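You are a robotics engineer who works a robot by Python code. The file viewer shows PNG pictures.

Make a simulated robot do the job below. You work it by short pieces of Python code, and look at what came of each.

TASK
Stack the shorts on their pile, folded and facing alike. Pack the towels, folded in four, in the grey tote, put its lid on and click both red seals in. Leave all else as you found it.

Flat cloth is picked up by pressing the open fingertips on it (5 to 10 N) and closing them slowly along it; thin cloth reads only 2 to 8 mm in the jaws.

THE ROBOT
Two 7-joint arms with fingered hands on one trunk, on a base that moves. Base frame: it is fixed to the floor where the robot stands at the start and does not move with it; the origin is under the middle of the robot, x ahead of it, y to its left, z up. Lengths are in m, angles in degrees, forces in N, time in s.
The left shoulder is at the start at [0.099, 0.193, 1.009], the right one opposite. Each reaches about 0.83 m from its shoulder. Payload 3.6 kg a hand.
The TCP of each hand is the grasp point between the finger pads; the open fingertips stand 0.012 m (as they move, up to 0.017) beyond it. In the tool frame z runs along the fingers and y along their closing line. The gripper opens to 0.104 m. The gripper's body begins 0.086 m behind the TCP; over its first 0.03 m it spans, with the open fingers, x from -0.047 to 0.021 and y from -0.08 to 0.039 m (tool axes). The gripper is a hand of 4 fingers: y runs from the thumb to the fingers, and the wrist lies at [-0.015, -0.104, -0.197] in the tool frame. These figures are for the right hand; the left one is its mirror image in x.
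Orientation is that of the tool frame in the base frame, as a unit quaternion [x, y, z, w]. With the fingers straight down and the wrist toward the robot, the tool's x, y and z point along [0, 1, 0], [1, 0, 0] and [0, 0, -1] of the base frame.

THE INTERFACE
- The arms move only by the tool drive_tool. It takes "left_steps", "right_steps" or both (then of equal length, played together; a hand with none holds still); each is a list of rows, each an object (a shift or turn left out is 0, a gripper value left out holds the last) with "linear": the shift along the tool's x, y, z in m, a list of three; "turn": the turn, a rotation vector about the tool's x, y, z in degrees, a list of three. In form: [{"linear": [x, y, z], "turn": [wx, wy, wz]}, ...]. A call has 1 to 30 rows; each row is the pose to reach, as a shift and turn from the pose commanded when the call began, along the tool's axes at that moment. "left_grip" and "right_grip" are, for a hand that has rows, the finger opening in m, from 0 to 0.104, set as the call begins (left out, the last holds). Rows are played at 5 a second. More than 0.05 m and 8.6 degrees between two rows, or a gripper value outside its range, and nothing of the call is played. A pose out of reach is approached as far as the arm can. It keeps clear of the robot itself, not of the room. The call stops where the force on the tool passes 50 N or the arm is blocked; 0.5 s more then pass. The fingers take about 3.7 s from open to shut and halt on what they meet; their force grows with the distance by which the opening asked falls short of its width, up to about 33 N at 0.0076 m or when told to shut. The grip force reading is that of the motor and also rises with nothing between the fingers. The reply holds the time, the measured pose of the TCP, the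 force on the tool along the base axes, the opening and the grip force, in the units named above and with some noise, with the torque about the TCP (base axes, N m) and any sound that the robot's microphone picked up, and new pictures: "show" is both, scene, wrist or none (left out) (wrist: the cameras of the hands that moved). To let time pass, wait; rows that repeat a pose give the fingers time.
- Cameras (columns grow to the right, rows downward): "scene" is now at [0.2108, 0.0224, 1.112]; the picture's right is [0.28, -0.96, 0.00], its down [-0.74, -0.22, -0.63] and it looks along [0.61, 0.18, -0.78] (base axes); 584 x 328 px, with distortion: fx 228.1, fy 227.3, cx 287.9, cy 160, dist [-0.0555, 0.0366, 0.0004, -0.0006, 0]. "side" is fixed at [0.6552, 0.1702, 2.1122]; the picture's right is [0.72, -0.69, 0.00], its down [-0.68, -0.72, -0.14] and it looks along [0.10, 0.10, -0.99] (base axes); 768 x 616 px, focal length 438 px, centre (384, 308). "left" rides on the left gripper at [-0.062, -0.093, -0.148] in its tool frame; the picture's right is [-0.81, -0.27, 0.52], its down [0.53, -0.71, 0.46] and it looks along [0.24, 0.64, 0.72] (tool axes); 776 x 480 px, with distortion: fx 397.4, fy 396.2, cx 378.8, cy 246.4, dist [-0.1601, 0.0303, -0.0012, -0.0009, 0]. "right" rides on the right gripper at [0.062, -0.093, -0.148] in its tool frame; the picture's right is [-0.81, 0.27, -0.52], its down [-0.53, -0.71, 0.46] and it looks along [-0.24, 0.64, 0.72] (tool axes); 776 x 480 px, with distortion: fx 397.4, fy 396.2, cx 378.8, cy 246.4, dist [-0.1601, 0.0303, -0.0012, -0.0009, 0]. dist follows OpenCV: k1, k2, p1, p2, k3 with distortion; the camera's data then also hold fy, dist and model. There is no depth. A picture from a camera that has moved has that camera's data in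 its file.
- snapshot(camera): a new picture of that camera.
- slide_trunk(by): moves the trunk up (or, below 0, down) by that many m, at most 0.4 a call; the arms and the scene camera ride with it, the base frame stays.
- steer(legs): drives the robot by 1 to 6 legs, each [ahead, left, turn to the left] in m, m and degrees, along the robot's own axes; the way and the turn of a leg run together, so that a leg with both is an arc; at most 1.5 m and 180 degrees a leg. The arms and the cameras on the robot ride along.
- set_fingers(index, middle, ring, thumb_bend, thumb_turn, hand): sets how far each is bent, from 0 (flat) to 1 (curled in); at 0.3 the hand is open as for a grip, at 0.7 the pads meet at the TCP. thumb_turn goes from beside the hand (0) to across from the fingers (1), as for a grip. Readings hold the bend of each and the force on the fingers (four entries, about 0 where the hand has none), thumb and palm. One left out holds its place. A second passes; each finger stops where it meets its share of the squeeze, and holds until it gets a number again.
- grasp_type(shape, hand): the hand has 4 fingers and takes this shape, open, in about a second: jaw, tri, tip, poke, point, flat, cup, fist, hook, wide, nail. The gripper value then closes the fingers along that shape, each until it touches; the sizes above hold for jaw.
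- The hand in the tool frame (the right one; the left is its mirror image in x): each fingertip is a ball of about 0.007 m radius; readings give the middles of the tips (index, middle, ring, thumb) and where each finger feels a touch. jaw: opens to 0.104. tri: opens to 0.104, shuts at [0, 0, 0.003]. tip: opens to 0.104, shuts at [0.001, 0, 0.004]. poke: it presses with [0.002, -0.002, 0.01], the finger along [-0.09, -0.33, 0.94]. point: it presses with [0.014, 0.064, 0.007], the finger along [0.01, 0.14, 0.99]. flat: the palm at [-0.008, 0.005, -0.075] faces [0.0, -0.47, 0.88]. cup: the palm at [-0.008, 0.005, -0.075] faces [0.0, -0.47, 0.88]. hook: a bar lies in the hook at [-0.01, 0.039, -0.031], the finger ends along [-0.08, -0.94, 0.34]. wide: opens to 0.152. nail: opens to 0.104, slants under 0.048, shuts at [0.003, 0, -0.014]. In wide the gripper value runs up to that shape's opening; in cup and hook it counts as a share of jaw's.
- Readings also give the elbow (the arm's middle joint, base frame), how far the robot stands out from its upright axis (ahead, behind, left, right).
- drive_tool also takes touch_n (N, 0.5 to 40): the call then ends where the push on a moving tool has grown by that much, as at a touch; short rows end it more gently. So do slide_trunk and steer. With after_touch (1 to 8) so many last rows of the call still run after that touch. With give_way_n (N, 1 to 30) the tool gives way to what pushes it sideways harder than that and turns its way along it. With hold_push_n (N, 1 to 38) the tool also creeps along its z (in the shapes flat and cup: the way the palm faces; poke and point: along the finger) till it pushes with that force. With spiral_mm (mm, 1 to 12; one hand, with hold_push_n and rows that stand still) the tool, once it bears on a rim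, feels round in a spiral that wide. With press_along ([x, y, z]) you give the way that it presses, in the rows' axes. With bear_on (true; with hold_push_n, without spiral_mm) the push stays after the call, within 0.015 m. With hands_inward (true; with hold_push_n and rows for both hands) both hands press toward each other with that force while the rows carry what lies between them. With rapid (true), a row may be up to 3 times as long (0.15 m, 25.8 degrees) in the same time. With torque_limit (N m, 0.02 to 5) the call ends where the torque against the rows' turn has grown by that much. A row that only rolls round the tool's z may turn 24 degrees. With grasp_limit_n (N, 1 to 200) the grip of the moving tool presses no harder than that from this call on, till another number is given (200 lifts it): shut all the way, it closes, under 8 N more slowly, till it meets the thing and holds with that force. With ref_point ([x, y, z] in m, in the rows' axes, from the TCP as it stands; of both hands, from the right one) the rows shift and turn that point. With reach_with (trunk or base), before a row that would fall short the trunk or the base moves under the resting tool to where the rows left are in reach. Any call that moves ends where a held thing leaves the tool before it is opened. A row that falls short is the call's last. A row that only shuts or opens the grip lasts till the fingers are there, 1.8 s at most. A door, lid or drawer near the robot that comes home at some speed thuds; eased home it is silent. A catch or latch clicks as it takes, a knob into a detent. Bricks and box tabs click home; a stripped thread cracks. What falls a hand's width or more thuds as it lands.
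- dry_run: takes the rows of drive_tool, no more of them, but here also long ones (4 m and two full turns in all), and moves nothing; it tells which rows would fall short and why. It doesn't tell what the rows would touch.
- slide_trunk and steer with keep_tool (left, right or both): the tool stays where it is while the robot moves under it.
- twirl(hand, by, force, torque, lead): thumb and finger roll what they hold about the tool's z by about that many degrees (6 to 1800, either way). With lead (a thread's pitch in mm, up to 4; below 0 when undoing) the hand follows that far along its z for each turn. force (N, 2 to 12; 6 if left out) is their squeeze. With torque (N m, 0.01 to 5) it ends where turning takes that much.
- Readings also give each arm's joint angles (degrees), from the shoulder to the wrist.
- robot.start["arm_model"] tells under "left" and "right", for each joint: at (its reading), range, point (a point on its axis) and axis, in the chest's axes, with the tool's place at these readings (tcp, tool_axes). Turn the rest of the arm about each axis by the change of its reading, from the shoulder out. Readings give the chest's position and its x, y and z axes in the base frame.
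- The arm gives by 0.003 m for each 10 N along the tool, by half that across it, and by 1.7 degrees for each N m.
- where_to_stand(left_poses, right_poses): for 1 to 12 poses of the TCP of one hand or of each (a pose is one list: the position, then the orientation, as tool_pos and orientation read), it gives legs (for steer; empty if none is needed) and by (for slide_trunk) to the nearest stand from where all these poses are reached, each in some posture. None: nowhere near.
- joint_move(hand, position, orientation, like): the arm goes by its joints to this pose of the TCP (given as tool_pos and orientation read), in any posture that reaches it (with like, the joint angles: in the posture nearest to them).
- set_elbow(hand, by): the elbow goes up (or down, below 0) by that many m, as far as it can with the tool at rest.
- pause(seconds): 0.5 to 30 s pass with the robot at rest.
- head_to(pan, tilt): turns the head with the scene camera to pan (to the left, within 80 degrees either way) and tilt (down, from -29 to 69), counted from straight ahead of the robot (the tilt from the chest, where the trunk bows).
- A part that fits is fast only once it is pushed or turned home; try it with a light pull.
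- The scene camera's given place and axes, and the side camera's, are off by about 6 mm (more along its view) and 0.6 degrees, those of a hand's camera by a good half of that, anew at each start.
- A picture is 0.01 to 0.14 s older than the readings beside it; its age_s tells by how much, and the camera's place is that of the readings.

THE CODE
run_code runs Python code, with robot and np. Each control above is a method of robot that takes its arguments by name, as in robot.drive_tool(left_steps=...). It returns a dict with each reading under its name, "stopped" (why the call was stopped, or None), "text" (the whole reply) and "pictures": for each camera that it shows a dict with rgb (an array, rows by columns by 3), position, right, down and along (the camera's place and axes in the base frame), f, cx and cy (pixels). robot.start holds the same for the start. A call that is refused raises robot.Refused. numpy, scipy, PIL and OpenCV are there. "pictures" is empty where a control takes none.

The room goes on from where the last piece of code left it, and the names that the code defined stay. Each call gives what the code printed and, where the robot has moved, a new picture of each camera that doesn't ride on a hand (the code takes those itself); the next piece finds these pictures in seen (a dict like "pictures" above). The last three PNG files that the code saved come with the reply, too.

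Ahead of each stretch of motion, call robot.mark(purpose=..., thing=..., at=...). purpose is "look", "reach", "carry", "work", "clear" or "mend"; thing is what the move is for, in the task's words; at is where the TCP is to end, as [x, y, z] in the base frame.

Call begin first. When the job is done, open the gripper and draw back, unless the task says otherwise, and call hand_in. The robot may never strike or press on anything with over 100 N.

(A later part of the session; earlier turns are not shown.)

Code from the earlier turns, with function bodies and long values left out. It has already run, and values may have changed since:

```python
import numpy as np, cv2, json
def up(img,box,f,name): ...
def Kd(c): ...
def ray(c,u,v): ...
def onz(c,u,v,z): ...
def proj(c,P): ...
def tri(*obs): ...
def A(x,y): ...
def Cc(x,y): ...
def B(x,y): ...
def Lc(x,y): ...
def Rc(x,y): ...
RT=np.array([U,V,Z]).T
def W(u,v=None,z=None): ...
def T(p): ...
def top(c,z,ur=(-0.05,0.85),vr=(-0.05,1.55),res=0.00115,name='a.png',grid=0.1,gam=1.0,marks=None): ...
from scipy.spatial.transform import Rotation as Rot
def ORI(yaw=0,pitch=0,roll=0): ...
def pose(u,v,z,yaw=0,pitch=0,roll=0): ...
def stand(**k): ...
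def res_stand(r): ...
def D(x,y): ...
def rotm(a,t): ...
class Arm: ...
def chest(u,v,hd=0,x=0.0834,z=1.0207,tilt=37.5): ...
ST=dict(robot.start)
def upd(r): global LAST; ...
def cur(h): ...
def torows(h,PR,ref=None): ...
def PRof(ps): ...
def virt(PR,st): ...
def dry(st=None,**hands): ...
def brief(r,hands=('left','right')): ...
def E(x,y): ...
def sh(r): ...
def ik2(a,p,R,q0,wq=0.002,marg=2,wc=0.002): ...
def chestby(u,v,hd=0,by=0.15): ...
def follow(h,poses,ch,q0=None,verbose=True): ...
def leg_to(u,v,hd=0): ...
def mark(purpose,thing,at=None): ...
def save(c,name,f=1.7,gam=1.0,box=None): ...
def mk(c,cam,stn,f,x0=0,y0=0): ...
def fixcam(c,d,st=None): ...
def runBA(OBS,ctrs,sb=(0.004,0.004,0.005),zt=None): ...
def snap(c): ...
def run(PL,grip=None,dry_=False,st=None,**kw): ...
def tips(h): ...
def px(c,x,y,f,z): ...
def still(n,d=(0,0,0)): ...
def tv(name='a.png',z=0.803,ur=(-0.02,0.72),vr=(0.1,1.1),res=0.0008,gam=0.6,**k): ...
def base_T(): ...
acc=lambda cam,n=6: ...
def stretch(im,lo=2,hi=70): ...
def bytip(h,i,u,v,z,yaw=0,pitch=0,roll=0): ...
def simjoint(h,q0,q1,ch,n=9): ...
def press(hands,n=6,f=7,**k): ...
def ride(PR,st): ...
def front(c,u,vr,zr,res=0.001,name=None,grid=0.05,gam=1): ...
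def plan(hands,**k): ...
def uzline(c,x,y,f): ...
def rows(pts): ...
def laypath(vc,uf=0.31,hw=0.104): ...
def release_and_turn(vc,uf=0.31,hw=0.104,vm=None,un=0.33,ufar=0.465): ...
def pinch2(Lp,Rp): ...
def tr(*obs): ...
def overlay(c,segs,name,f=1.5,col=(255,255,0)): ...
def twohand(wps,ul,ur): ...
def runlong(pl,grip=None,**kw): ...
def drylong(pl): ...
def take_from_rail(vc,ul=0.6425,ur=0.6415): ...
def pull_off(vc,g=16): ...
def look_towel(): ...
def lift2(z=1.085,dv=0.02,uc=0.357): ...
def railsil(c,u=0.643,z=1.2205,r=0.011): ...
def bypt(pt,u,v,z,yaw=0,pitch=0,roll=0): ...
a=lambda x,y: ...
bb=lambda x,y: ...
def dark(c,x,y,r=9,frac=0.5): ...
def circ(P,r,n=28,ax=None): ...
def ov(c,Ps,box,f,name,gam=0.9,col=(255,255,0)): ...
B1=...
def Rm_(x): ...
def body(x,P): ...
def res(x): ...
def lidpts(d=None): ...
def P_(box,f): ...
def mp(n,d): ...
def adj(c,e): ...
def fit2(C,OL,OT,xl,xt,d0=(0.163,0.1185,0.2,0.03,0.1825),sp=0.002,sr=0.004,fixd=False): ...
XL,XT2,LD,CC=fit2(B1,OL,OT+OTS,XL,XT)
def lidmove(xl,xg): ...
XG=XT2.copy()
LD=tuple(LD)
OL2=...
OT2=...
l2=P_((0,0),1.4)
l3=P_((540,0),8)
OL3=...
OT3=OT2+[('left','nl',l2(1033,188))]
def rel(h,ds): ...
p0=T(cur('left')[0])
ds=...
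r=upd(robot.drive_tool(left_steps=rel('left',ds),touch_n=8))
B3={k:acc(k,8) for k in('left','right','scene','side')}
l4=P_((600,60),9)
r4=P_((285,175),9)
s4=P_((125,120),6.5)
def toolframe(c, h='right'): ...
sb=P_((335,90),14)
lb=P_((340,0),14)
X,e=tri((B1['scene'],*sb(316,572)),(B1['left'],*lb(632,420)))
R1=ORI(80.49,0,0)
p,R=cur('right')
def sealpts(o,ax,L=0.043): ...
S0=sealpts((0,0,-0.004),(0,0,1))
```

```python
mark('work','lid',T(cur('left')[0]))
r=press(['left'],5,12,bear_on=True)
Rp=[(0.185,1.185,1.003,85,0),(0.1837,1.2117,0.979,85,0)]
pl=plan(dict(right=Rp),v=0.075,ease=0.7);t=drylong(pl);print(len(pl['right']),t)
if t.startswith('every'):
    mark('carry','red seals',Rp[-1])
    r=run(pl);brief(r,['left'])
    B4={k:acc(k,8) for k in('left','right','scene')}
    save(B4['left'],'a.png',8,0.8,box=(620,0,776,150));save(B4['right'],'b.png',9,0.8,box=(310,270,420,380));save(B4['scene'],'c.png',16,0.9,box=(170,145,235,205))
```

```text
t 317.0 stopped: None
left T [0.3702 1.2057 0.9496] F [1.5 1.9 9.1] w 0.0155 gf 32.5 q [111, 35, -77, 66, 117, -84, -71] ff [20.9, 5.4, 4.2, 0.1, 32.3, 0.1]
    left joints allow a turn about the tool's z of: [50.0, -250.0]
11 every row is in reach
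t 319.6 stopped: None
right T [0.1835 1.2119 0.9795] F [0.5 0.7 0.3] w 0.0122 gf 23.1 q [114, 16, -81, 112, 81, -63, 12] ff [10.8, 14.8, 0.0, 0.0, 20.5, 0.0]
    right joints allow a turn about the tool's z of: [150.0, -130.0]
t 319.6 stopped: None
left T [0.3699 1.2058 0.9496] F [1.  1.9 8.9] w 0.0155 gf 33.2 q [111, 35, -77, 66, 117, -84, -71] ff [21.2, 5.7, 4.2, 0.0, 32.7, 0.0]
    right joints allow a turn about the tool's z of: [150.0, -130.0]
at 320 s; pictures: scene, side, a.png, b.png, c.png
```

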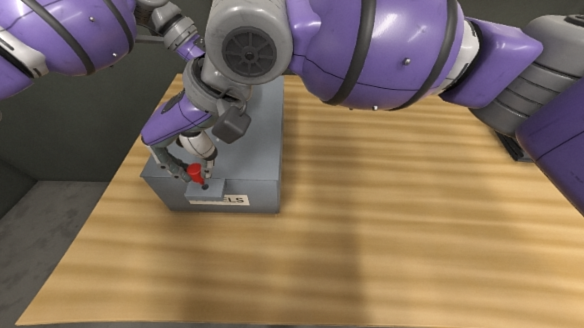

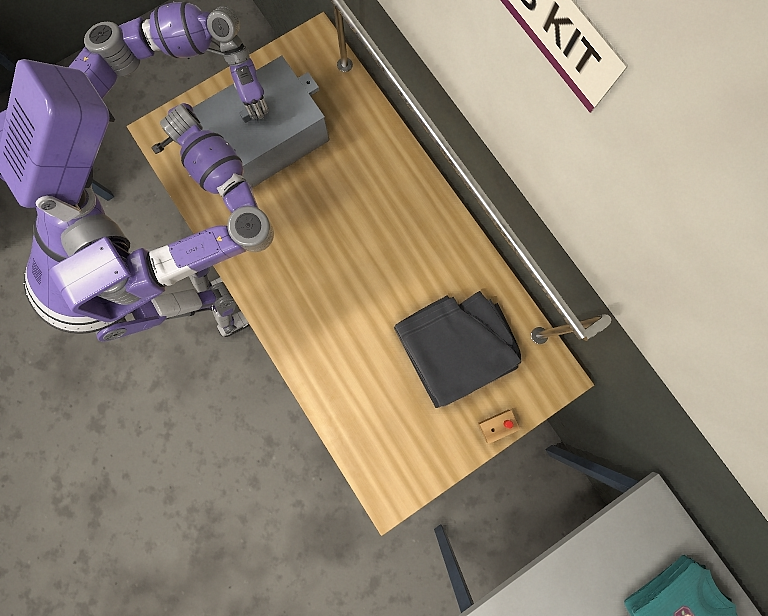

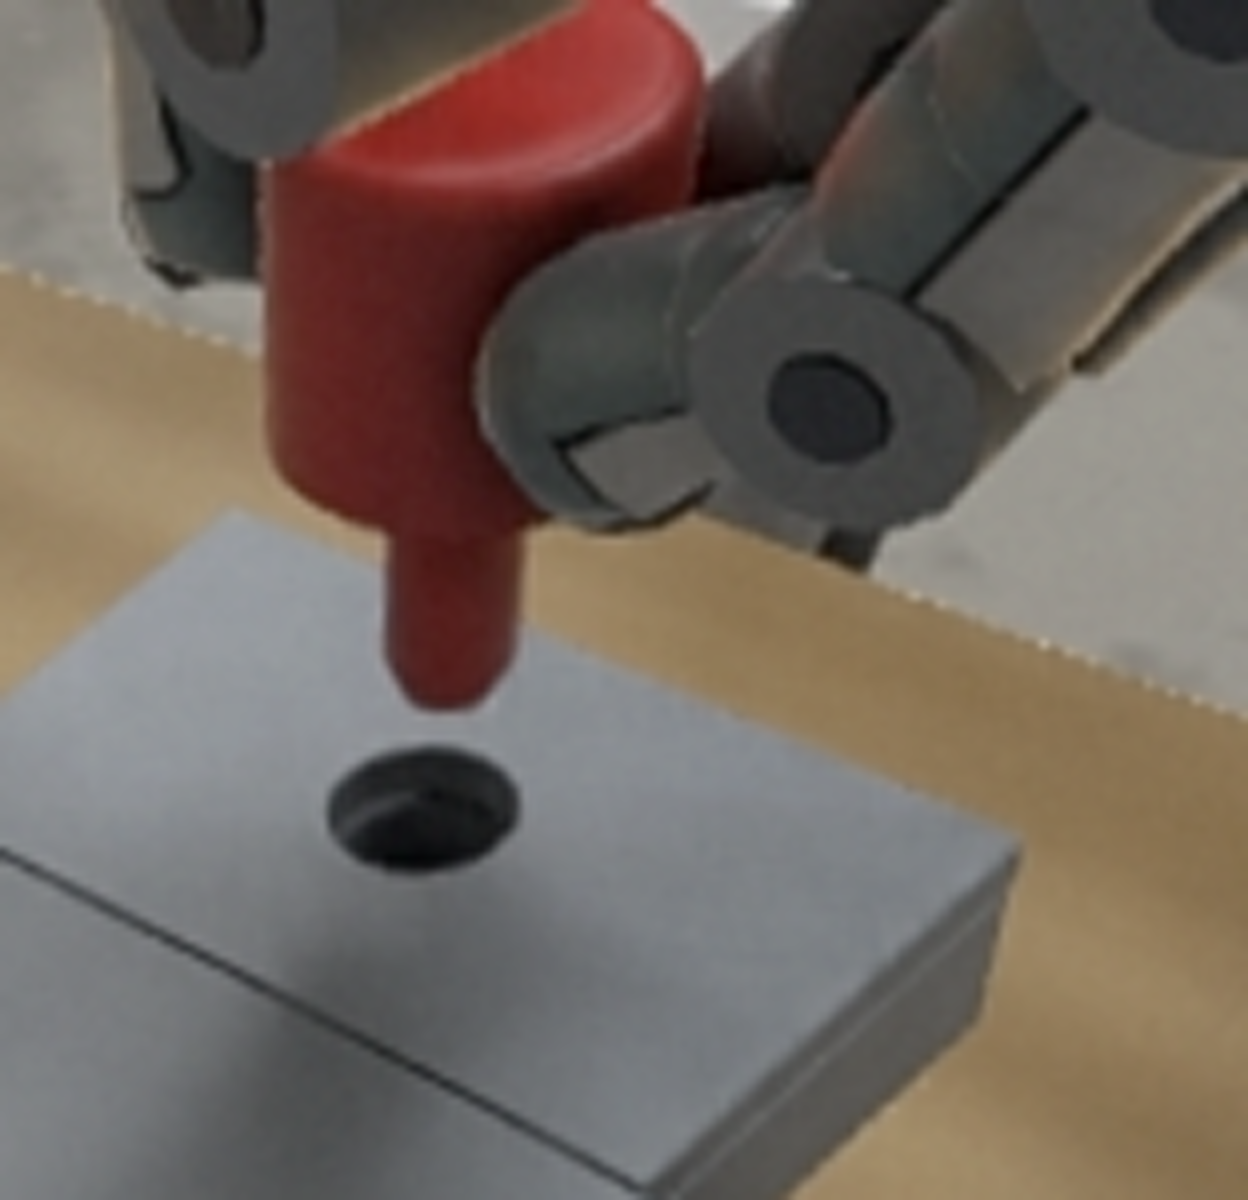

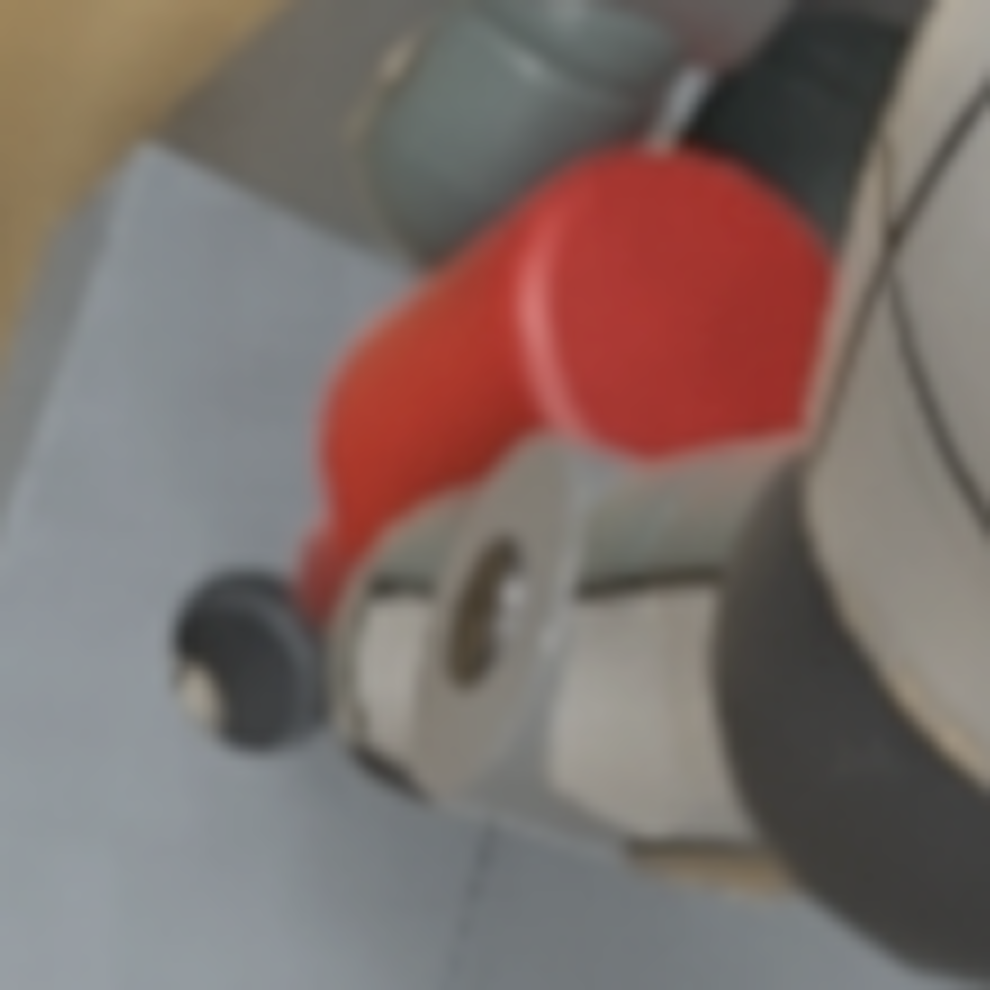

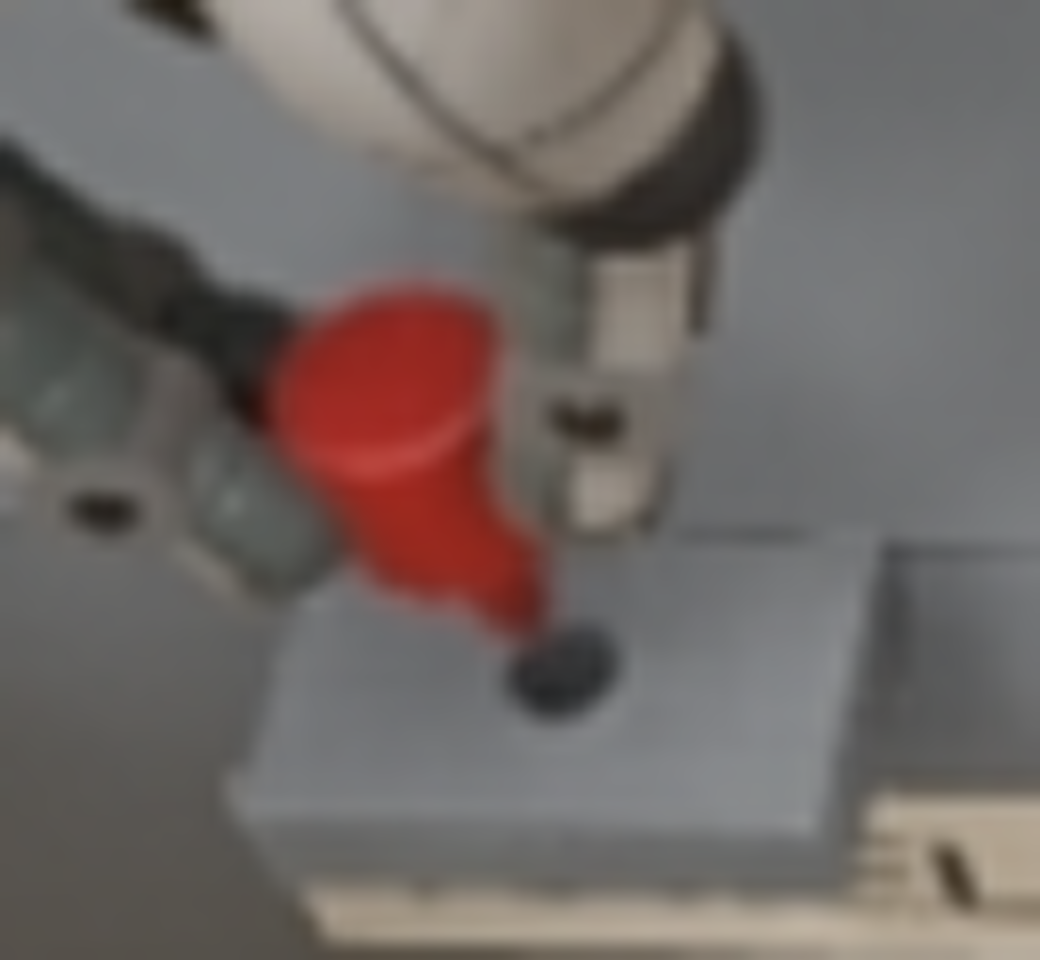

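```python
l5=P_((620,0),8);r5=P_((310,270),9);s5=P_((170,145),16)
H,e1=tri((B4['left'],*l5(424,809)),(B4['scene'],*s5(562,672)));TP,e2=tri((B4['left'],*l5(444,694)),(B4['scene'],*s5(516,620)));HT,e3=tri((B4['left'],*l5(490,75)),(B4['scene'],*s5(392,383)))
print('hole',T(H).round(4),e1,'tip',T(TP).round(4),e2,'top',T(HT).round(4),e3);print('tip-hole',(T(TP)-T(H)).round(4),'top-tip',(T(HT)-T(TP)).round(4))
print('right: hole',T(onz(B4['right'],*r5(252,660),T(H)[2])).round(4),'top',T(onz(B4['right'],*r5(690,318),T(HT)[2])).round(4))
p,R=cur('right');print('tip in tool',(R.T@(TP-p)).round(4),'top',(R.T@(HT-p)).round(4))
ax=TP-HT;S1=HT+sealpts((0,0,0),ax,np.linalg.norm(ax))
ov(B4['left'],[S1,circ(H,0.006),np.linspace(H,H+[0,0,0.055],20)],(620,0,776,150),7,'a.png');ov(B4['right'],[S1,circ(H,0.006)],(310,270,420,380),9,'b.png')
```

```text
hole [0.1879 1.2103 0.9322] [0.0005, 0.0005] tip [0.1878 1.2118 0.9424] [0.0009, 0.0009] top [0.1864 1.2121 0.984 ] [0.0001, 0.0001]
tip-hole [-0.0001  0.0015  0.0102] top-tip [-0.0015  0.0002  0.0416]
right: hole [0.1846 1.2124 0.9322] top [0.1836 1.2162 0.984 ]
tip in tool [-0.0042  0.0004  0.0371] top [-0.0028  0.0004 -0.0045]
at 320 s; pictures: a.png, b.png
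```

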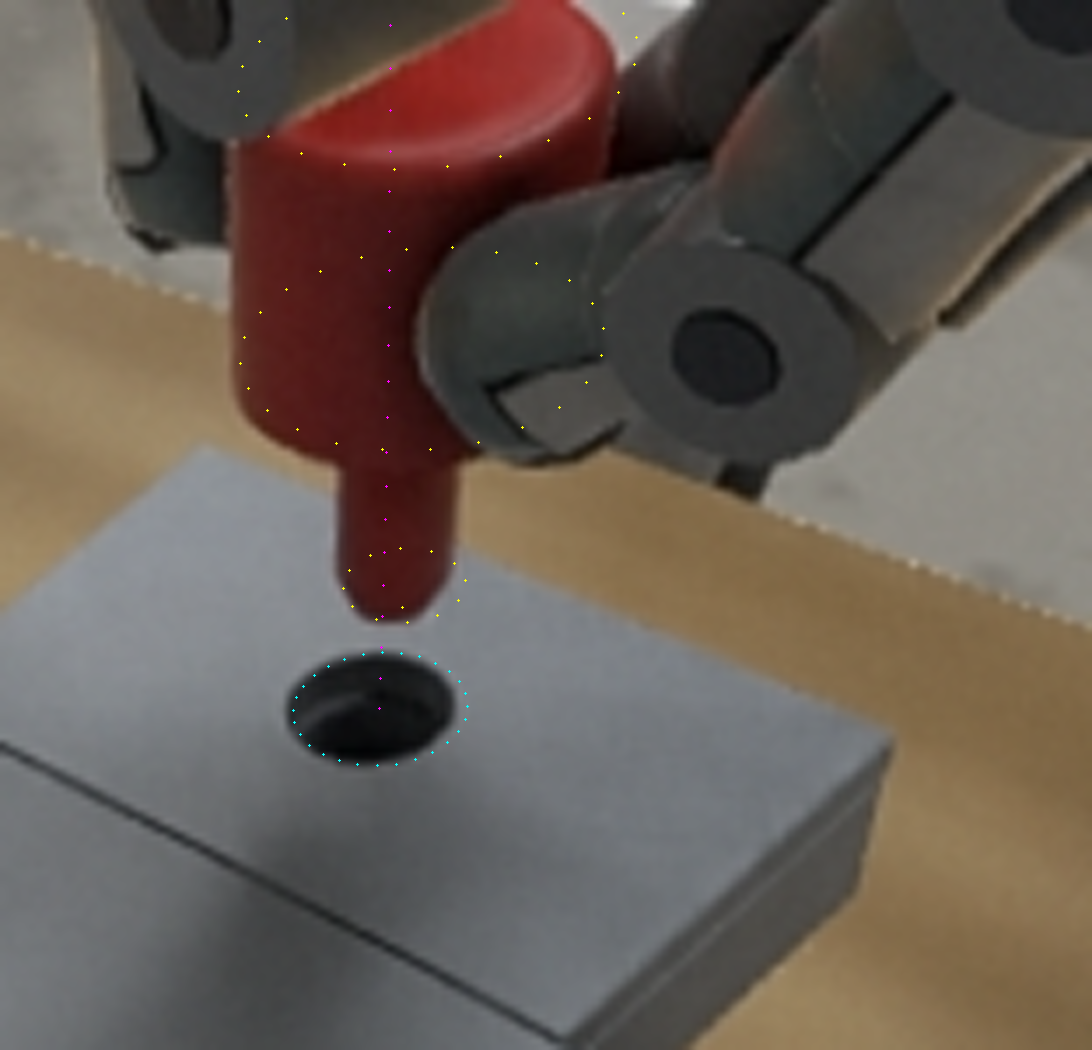

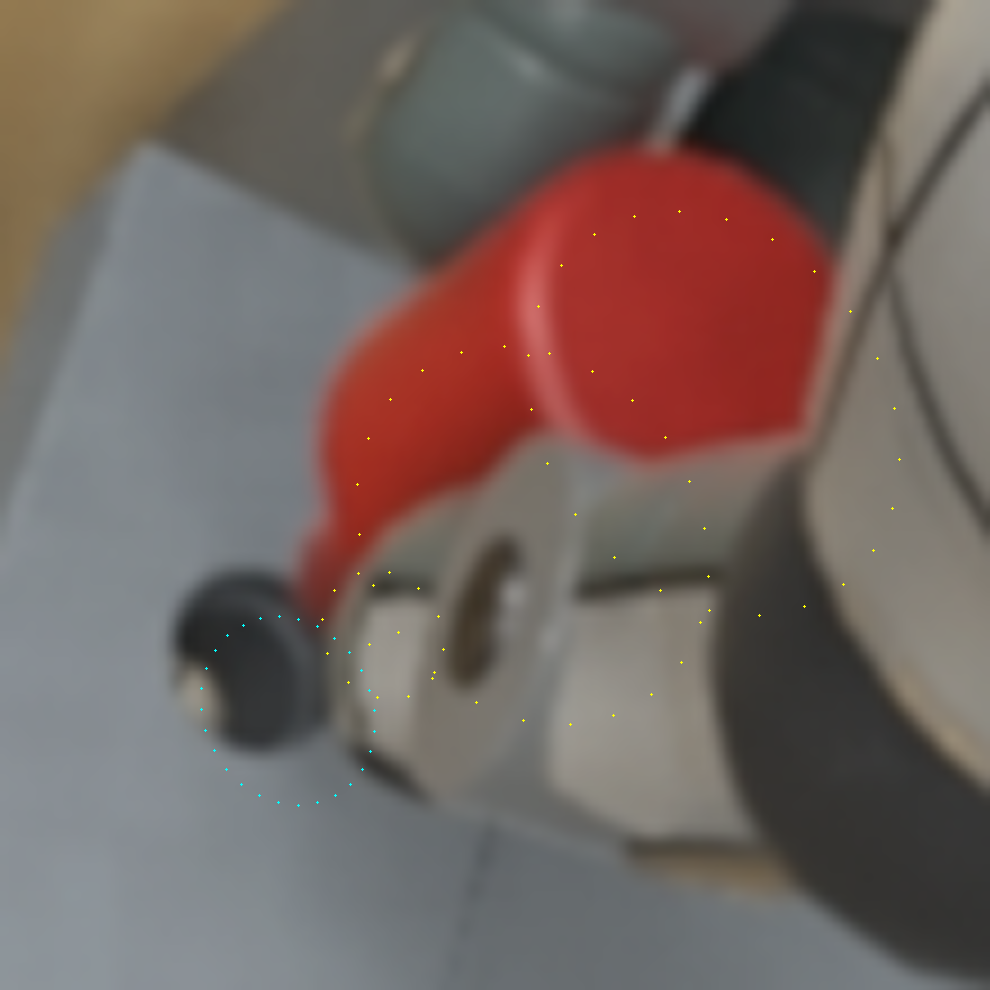

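```python
def feed(tip_tool,dxy,rot_deg,zs,nb=2):
    p,R=cur('right');tipw=p+R@np.array(tip_tool);out=[]
    for i,z in enumerate(zs):
        k=min(1,(i+1)/nb);dR=RT@Rot.from_rotvec(np.radians(np.array(rot_deg)*k)).as_matrix()@RT.T;Rn=dR@R
        out.append((tipw+RT@np.array([dxy[0]*k,dxy[1]*k,-z])-Rn@np.array(tip_tool),Rn))
    return out
zs=[0.003,0.007,0.011,0.015,0.019,0.022,0.025,0.0275,0.030,0.032,0.034]
PR=feed((-0.003,0,0.037),(0,-0.0008),(0.7,1.5,0),zs)
p0=T(cur('right')[0]);print(T(PR[-1][0])-p0)
mark('work','red seals',T(PR[-2][0]))
r=run(dict(right=PR),touch_n=8);print(T(cur('right')[0])-p0,ST['right_ft_torque'],ST['right_fingertips']);brief(r,['left'])
B5={k:acc(k,6) for k in('left','scene')}
save(B5['left'],'a.png',7,0.8,box=(620,0,776,150));save(B5['scene'],'b.png',14,0.9,box=(170,145,235,215))
```

```text
[ 0.00096945 -0.00125241 -0.03393117]
t 322.7 stopped: stopped in row 11 (right hand): the force on the tool changed by as much as was asked; the commanded pose now lies on the row's line, as far along as the tool got
right T [0.1839 1.2097 0.9503] F [-1.2 -1.4  2. ] w 0.0108 gf 33.3 q [110, 18, -82, 112, 79, -60, 10] ff [17.2, 24.5, 0.1, 0.0, 29.0, 0.1]
    right joints allow a turn about the tool's z of: [160.0, -120.0] | stopped in row 11 (right hand): the force on the tool changed by as much as was asked; the commanded pose now lies on the row's line, as far along as the tool got
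[ 0.00038203 -0.00216658 -0.0292    ] [-0.08, 0.09, 0.05] [[0.0105, 0.0048, 0.0023], [-0.0086, 0.0129, 0.0026], [-0.0248, -0.0046, -0.0655], [-0.0012, -0.0141, 0.0024]]
t 322.7 stopped: stopped in row 11 (right hand): the force on the tool changed by as much as was asked; the commanded pose now lies on the row's line, as far along as the tool got
left T [0.3698 1.2058 0.9497] F [1.1 2.6 8.7] w 0.0153 gf 32.8 q [111, 35, -77, 66, 117, -84, -71] ff [21.5, 4.8, 3.6, 0.1, 32.2, 0.0]
    right joints allow a turn about the tool's z of: [160.0, -120.0] | stopped in row 11 (right hand): the force on the tool changed by as much as was asked; the commanded pose now lies on the row's line, as far along as the tool got
at 323 s; pictures: scene, side, a.png, b.png
```

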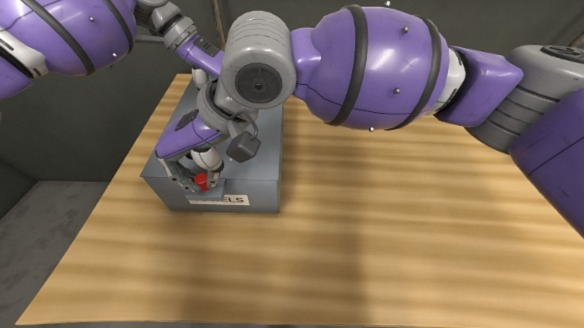

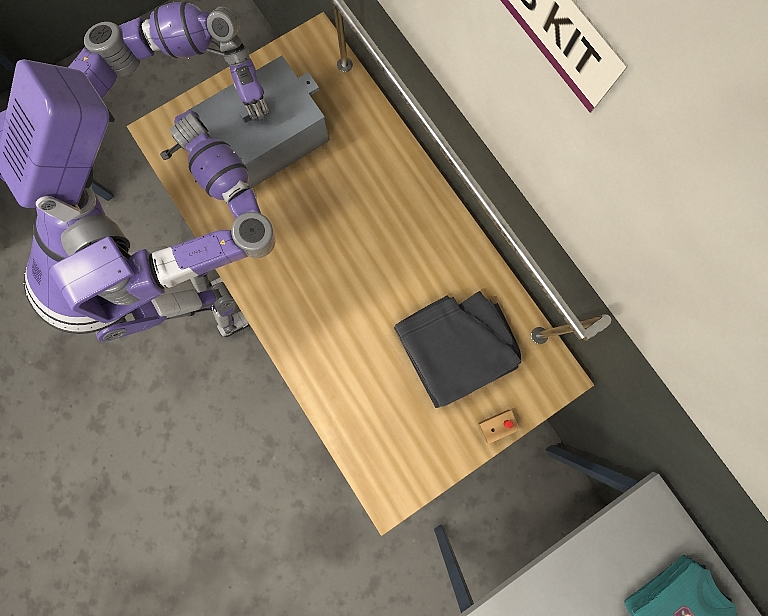

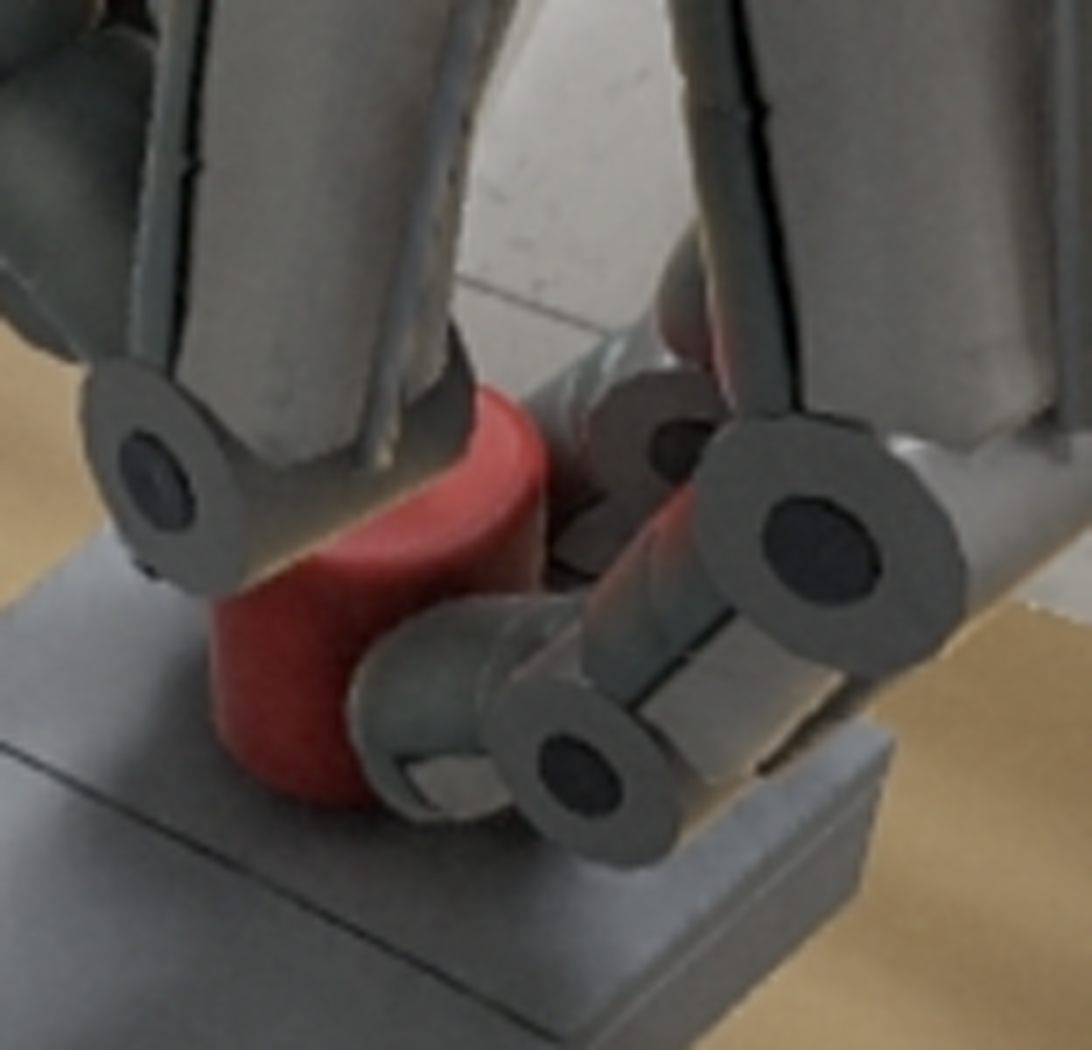

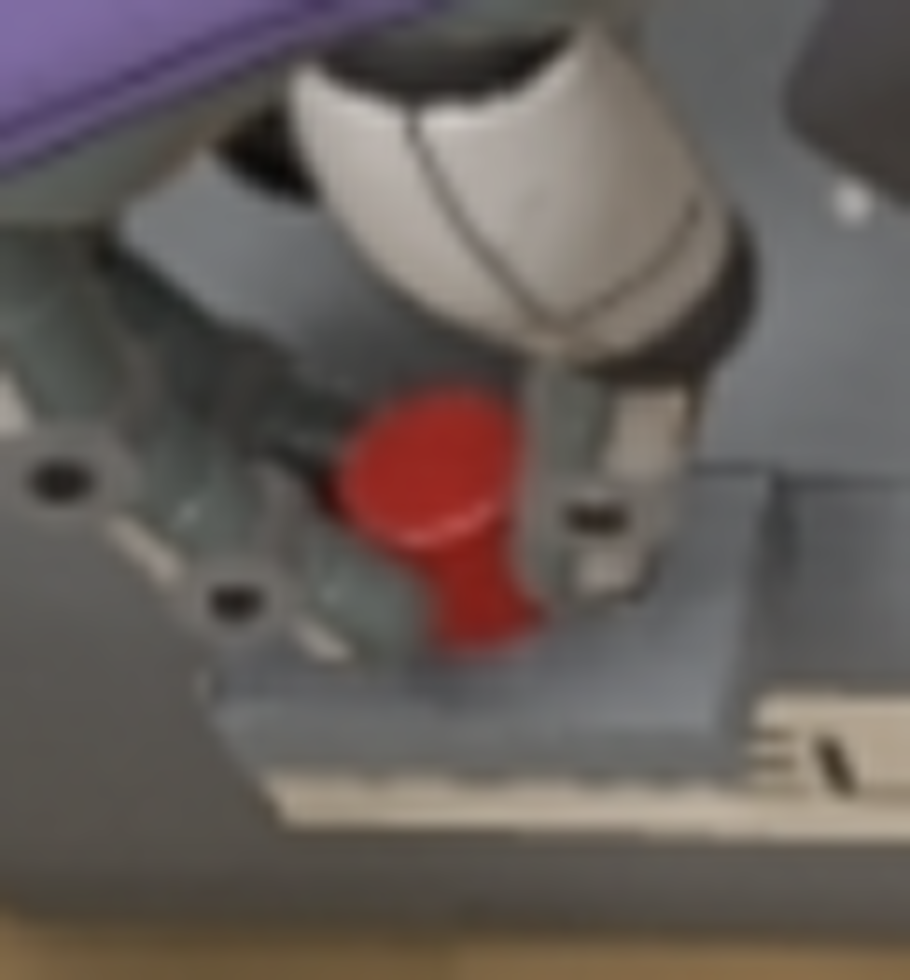

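```python
p0=T(cur('right')[0])
mark('work','red seals',p0-[0,0,0.003])
r=upd(robot.drive_tool(right_steps=rel('right',[(0,0,-z) for z in np.arange(0.002,0.0165,0.0018)]),touch_n=30));brief(r);print(T(cur('right')[0])-p0,ST['right_fingertips'])
print(r['text'][-600:])
B6={k:acc(k,6) for k in('left','scene')}
save(B6['left'],'a.png',7,0.8,box=(620,0,776,150));save(B6['scene'],'b.png',14,0.9,box=(170,145,235,215))
```

```text
t 324.7 stopped: None
left T [0.369  1.2051 0.9496] F [0.6 3.7 7.8] w 0.0153 gf 33.1 q [111, 35, -77, 65, 117, -84, -71] ff [21.0, 4.5, 4.1, 0.0, 32.9, 0.0]
right T [0.1837 1.2097 0.9471] F [-2.1 -8.1 29.5] w 0.0106 gf 33.1 q [110, 18, -83, 112, 78, -60, 10] ff [21.6, 28.8, 0.0, 0.0, 36.6, 0.1]
    right joints allow a turn about the tool's z of: [160.0, -120.0] | heard: snap
[-1.96961551e-04 -3.47296355e-05 -3.20000000e-03] [[0.0106, 0.0045, 0.0008], [-0.005, 0.0148, 0.0024], [-0.0248, -0.0046, -0.0655], [-0.0023, -0.0149, 0.0023]]
-0.0655], [-0.0023, -0.0149, 0.0023]]
right_touch: [[0.008, 0.0024, 0.0014], [-0.0034, 0.0091, 0.0041], -, [-0.0017, -0.0117, 0.0021]]
right_joint angles: [109.5, 17.8, -82.6, 112.1, 77.8, -59.6, 10.3]
right_elbow: [0.658, 0.615, 1.107]
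right joints allow a turn about the tool's z of: [160.0, -120.0]
trunk travel left (down, up): [-0.388, 0.148]
robot x, y, heading: [0.3292, 0.933, -9.4]
stands out: [0.66, 0.26, 0.42, 0.32]
chest position: [0.3833, 0.924, 1.1642]
chest axes: [[0.8621, -0.1439, -0.4859], [0.1652, 0.9863, 0.0011], [0.4791, -0.0812, 0.874]]
head pan, tilt: [0.1, 51.1]
heard: snap
at 325 s; pictures: scene, side, a.png, b.png
```

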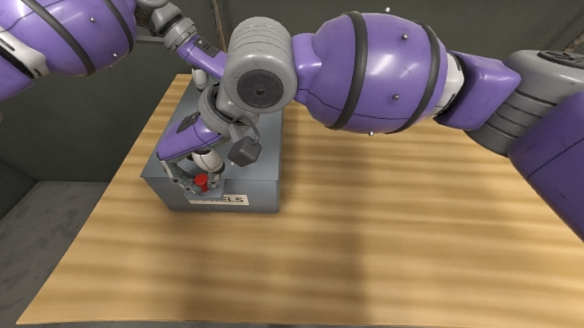

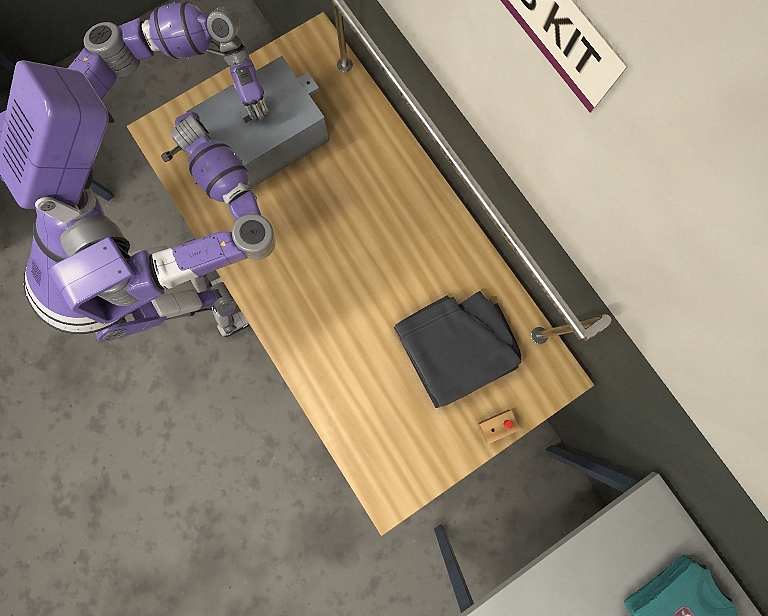

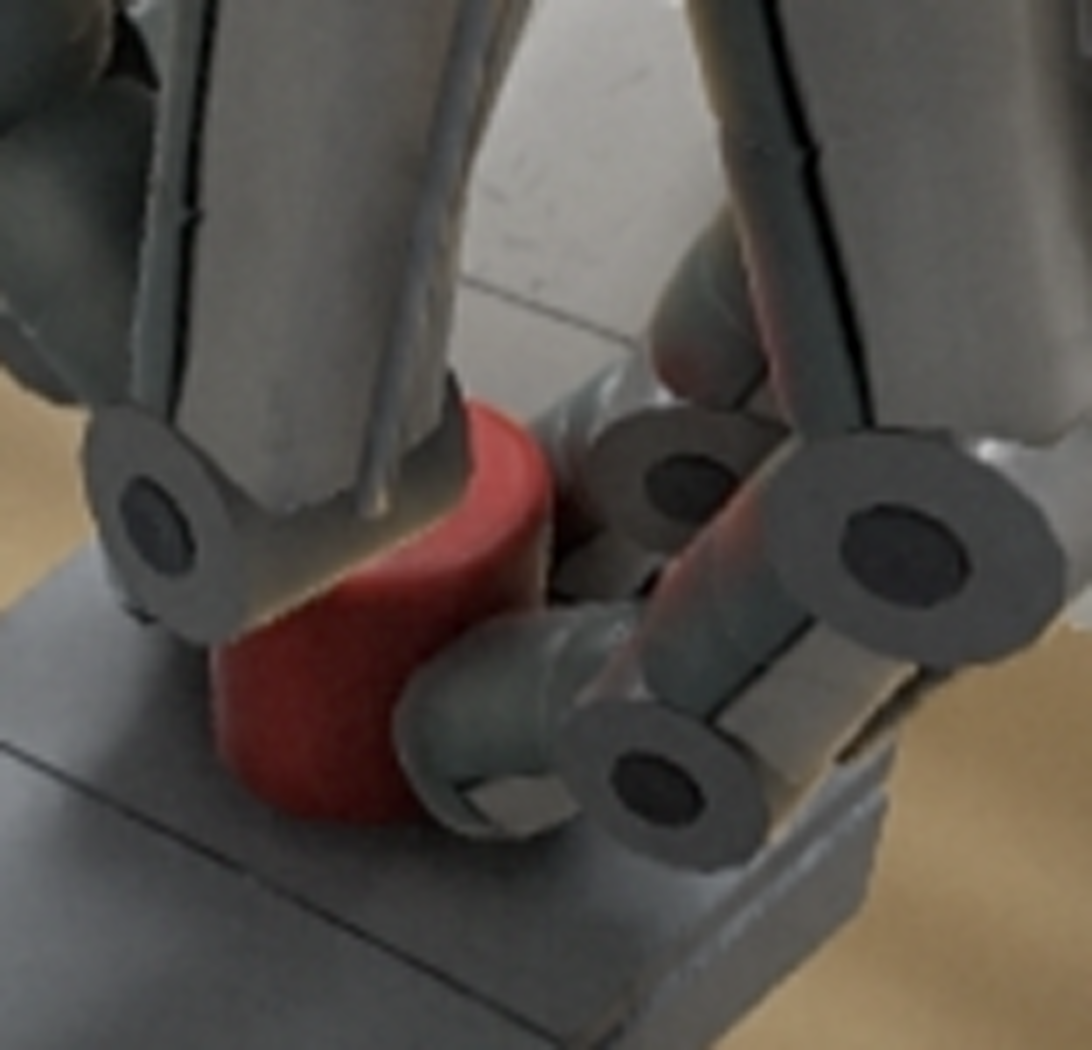

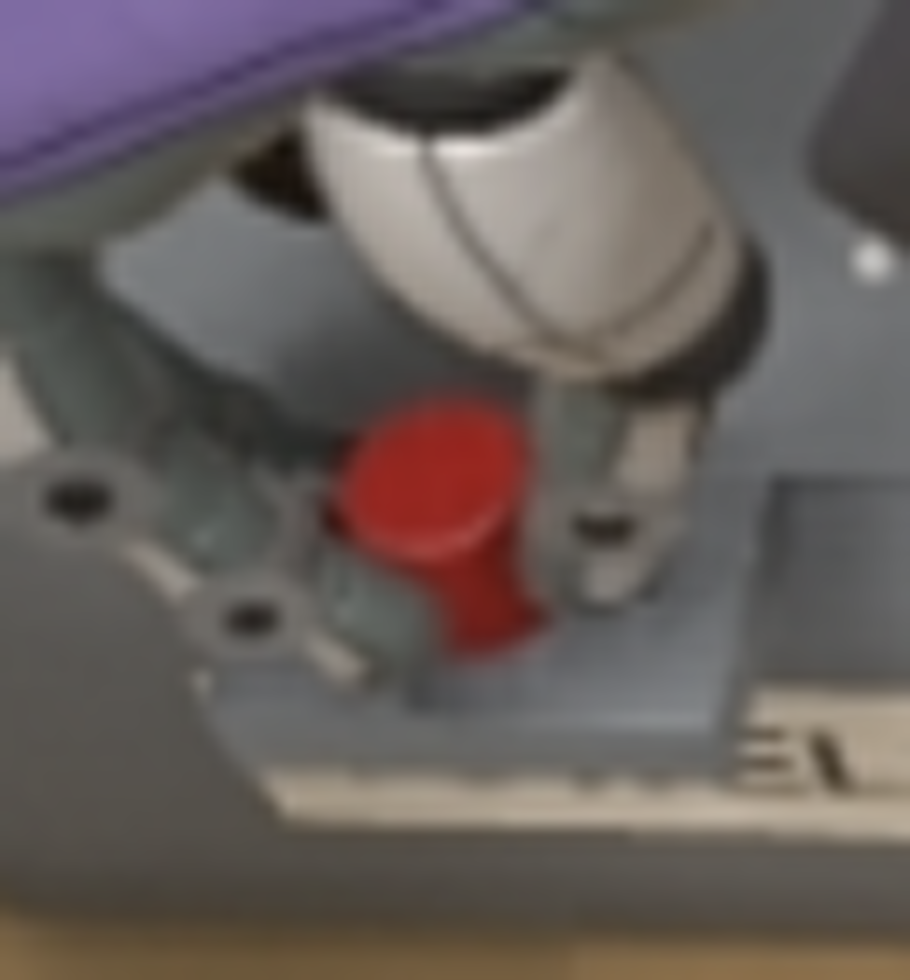

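```python
p0=T(cur('right')[0])
mark('work','red seals',p0+[0,0,0.001])
r=upd(robot.drive_tool(right_steps=rel('right',[(0,0,z) for z in (0.005,0.010,0.0135,0.0155,0.0165)])));brief(r);print(T(cur('right')[0])-p0,ST['right_fingertips'])
save(acc('left',4),'a.png',7,0.8,box=(620,0,776,150))
```

```text
t 326.0 stopped: None
left T [0.3693 1.2052 0.9496] F [-2.   2.7  8.3] w 0.0153 gf 33.2 q [111, 35, -77, 66, 118, -84, -71] ff [21.3, 4.7, 4.1, 0.0, 32.7, 0.1]
right T [0.1838 1.2091 0.9486] F [-1.  -4.1 -1.2] w 0.0103 gf 33.2 q [110, 18, -82, 112, 79, -60, 10] ff [19.0, 25.5, 0.1, 0.0, 28.6, 0.0]
    right joints allow a turn about the tool's z of: [150.0, -120.0]
[ 0.00010419 -0.00059088  0.0015    ] [[0.0111, 0.0047, 0.0017], [-0.0061, 0.0152, 0.0032], [-0.0248, -0.0046, -0.0655], [-0.0023, -0.0149, 0.0023]]
at 326 s; pictures: scene, side, a.png
```

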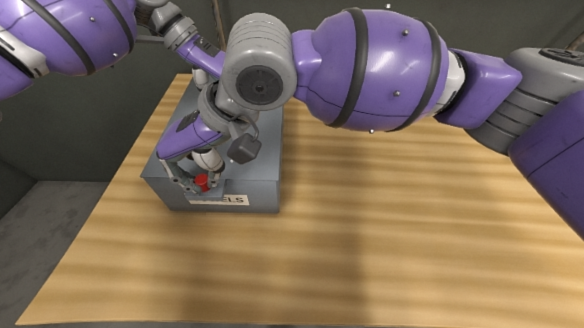

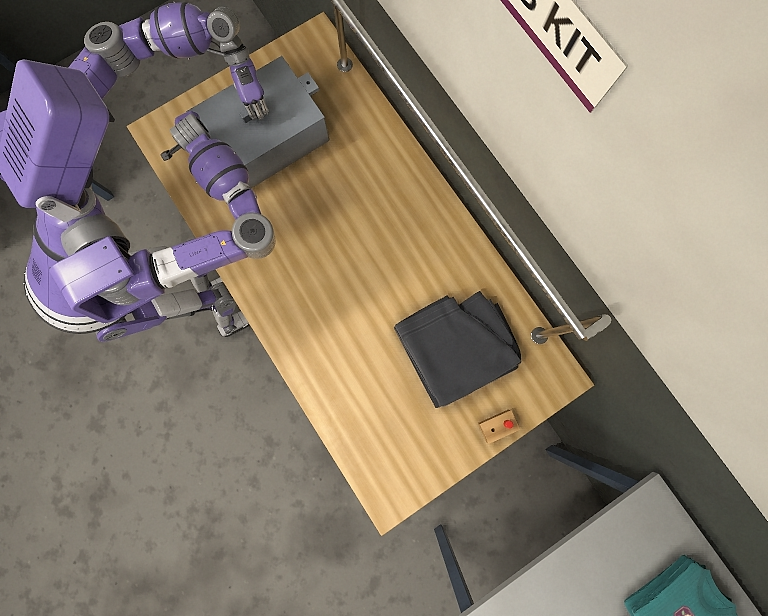

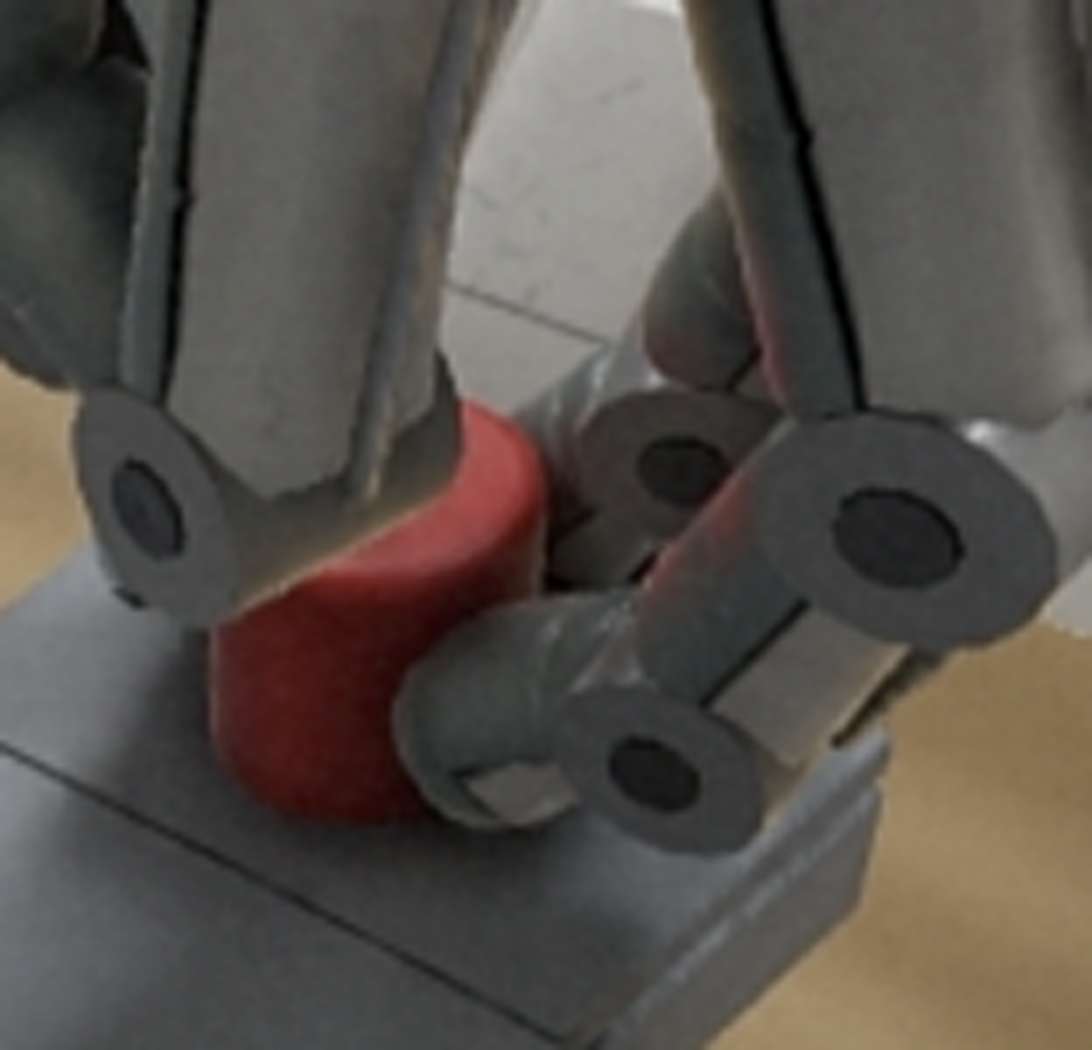

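```python
p0=T(cur('right')[0])
r=upd(robot.drive_tool(right_steps=rel('right',[(0,-0.0003,0.001),(0,-0.0005,0.0018)])));brief(r);print(T(cur('right')[0])-p0)
save(acc('left',4),'a.png',7,0.8,box=(620,0,776,150))
```

```text
t 326.5 stopped: None
left T [0.3694 1.2053 0.9496] F [-2.4  1.7  8.4] w 0.0153 gf 33.3 q [111, 35, -77, 66, 118, -84, -71] ff [21.5, 4.8, 4.5, 0.0, 32.3, 0.1]
right T [0.1839 1.2089 0.9488] F [-0.9 -2.3 -3.7] w 0.0101 gf 32.7 q [110, 18, -82, 112, 79, -60, 10] ff [19.0, 26.3, 0.1, 0.0, 27.6, 0.1]
    right joints allow a turn about the tool's z of: [160.0, -120.0]
[ 3.47296355e-05 -1.96961551e-04  2.00000000e-04]
at 327 s; pictures: scene, side, a.png
```

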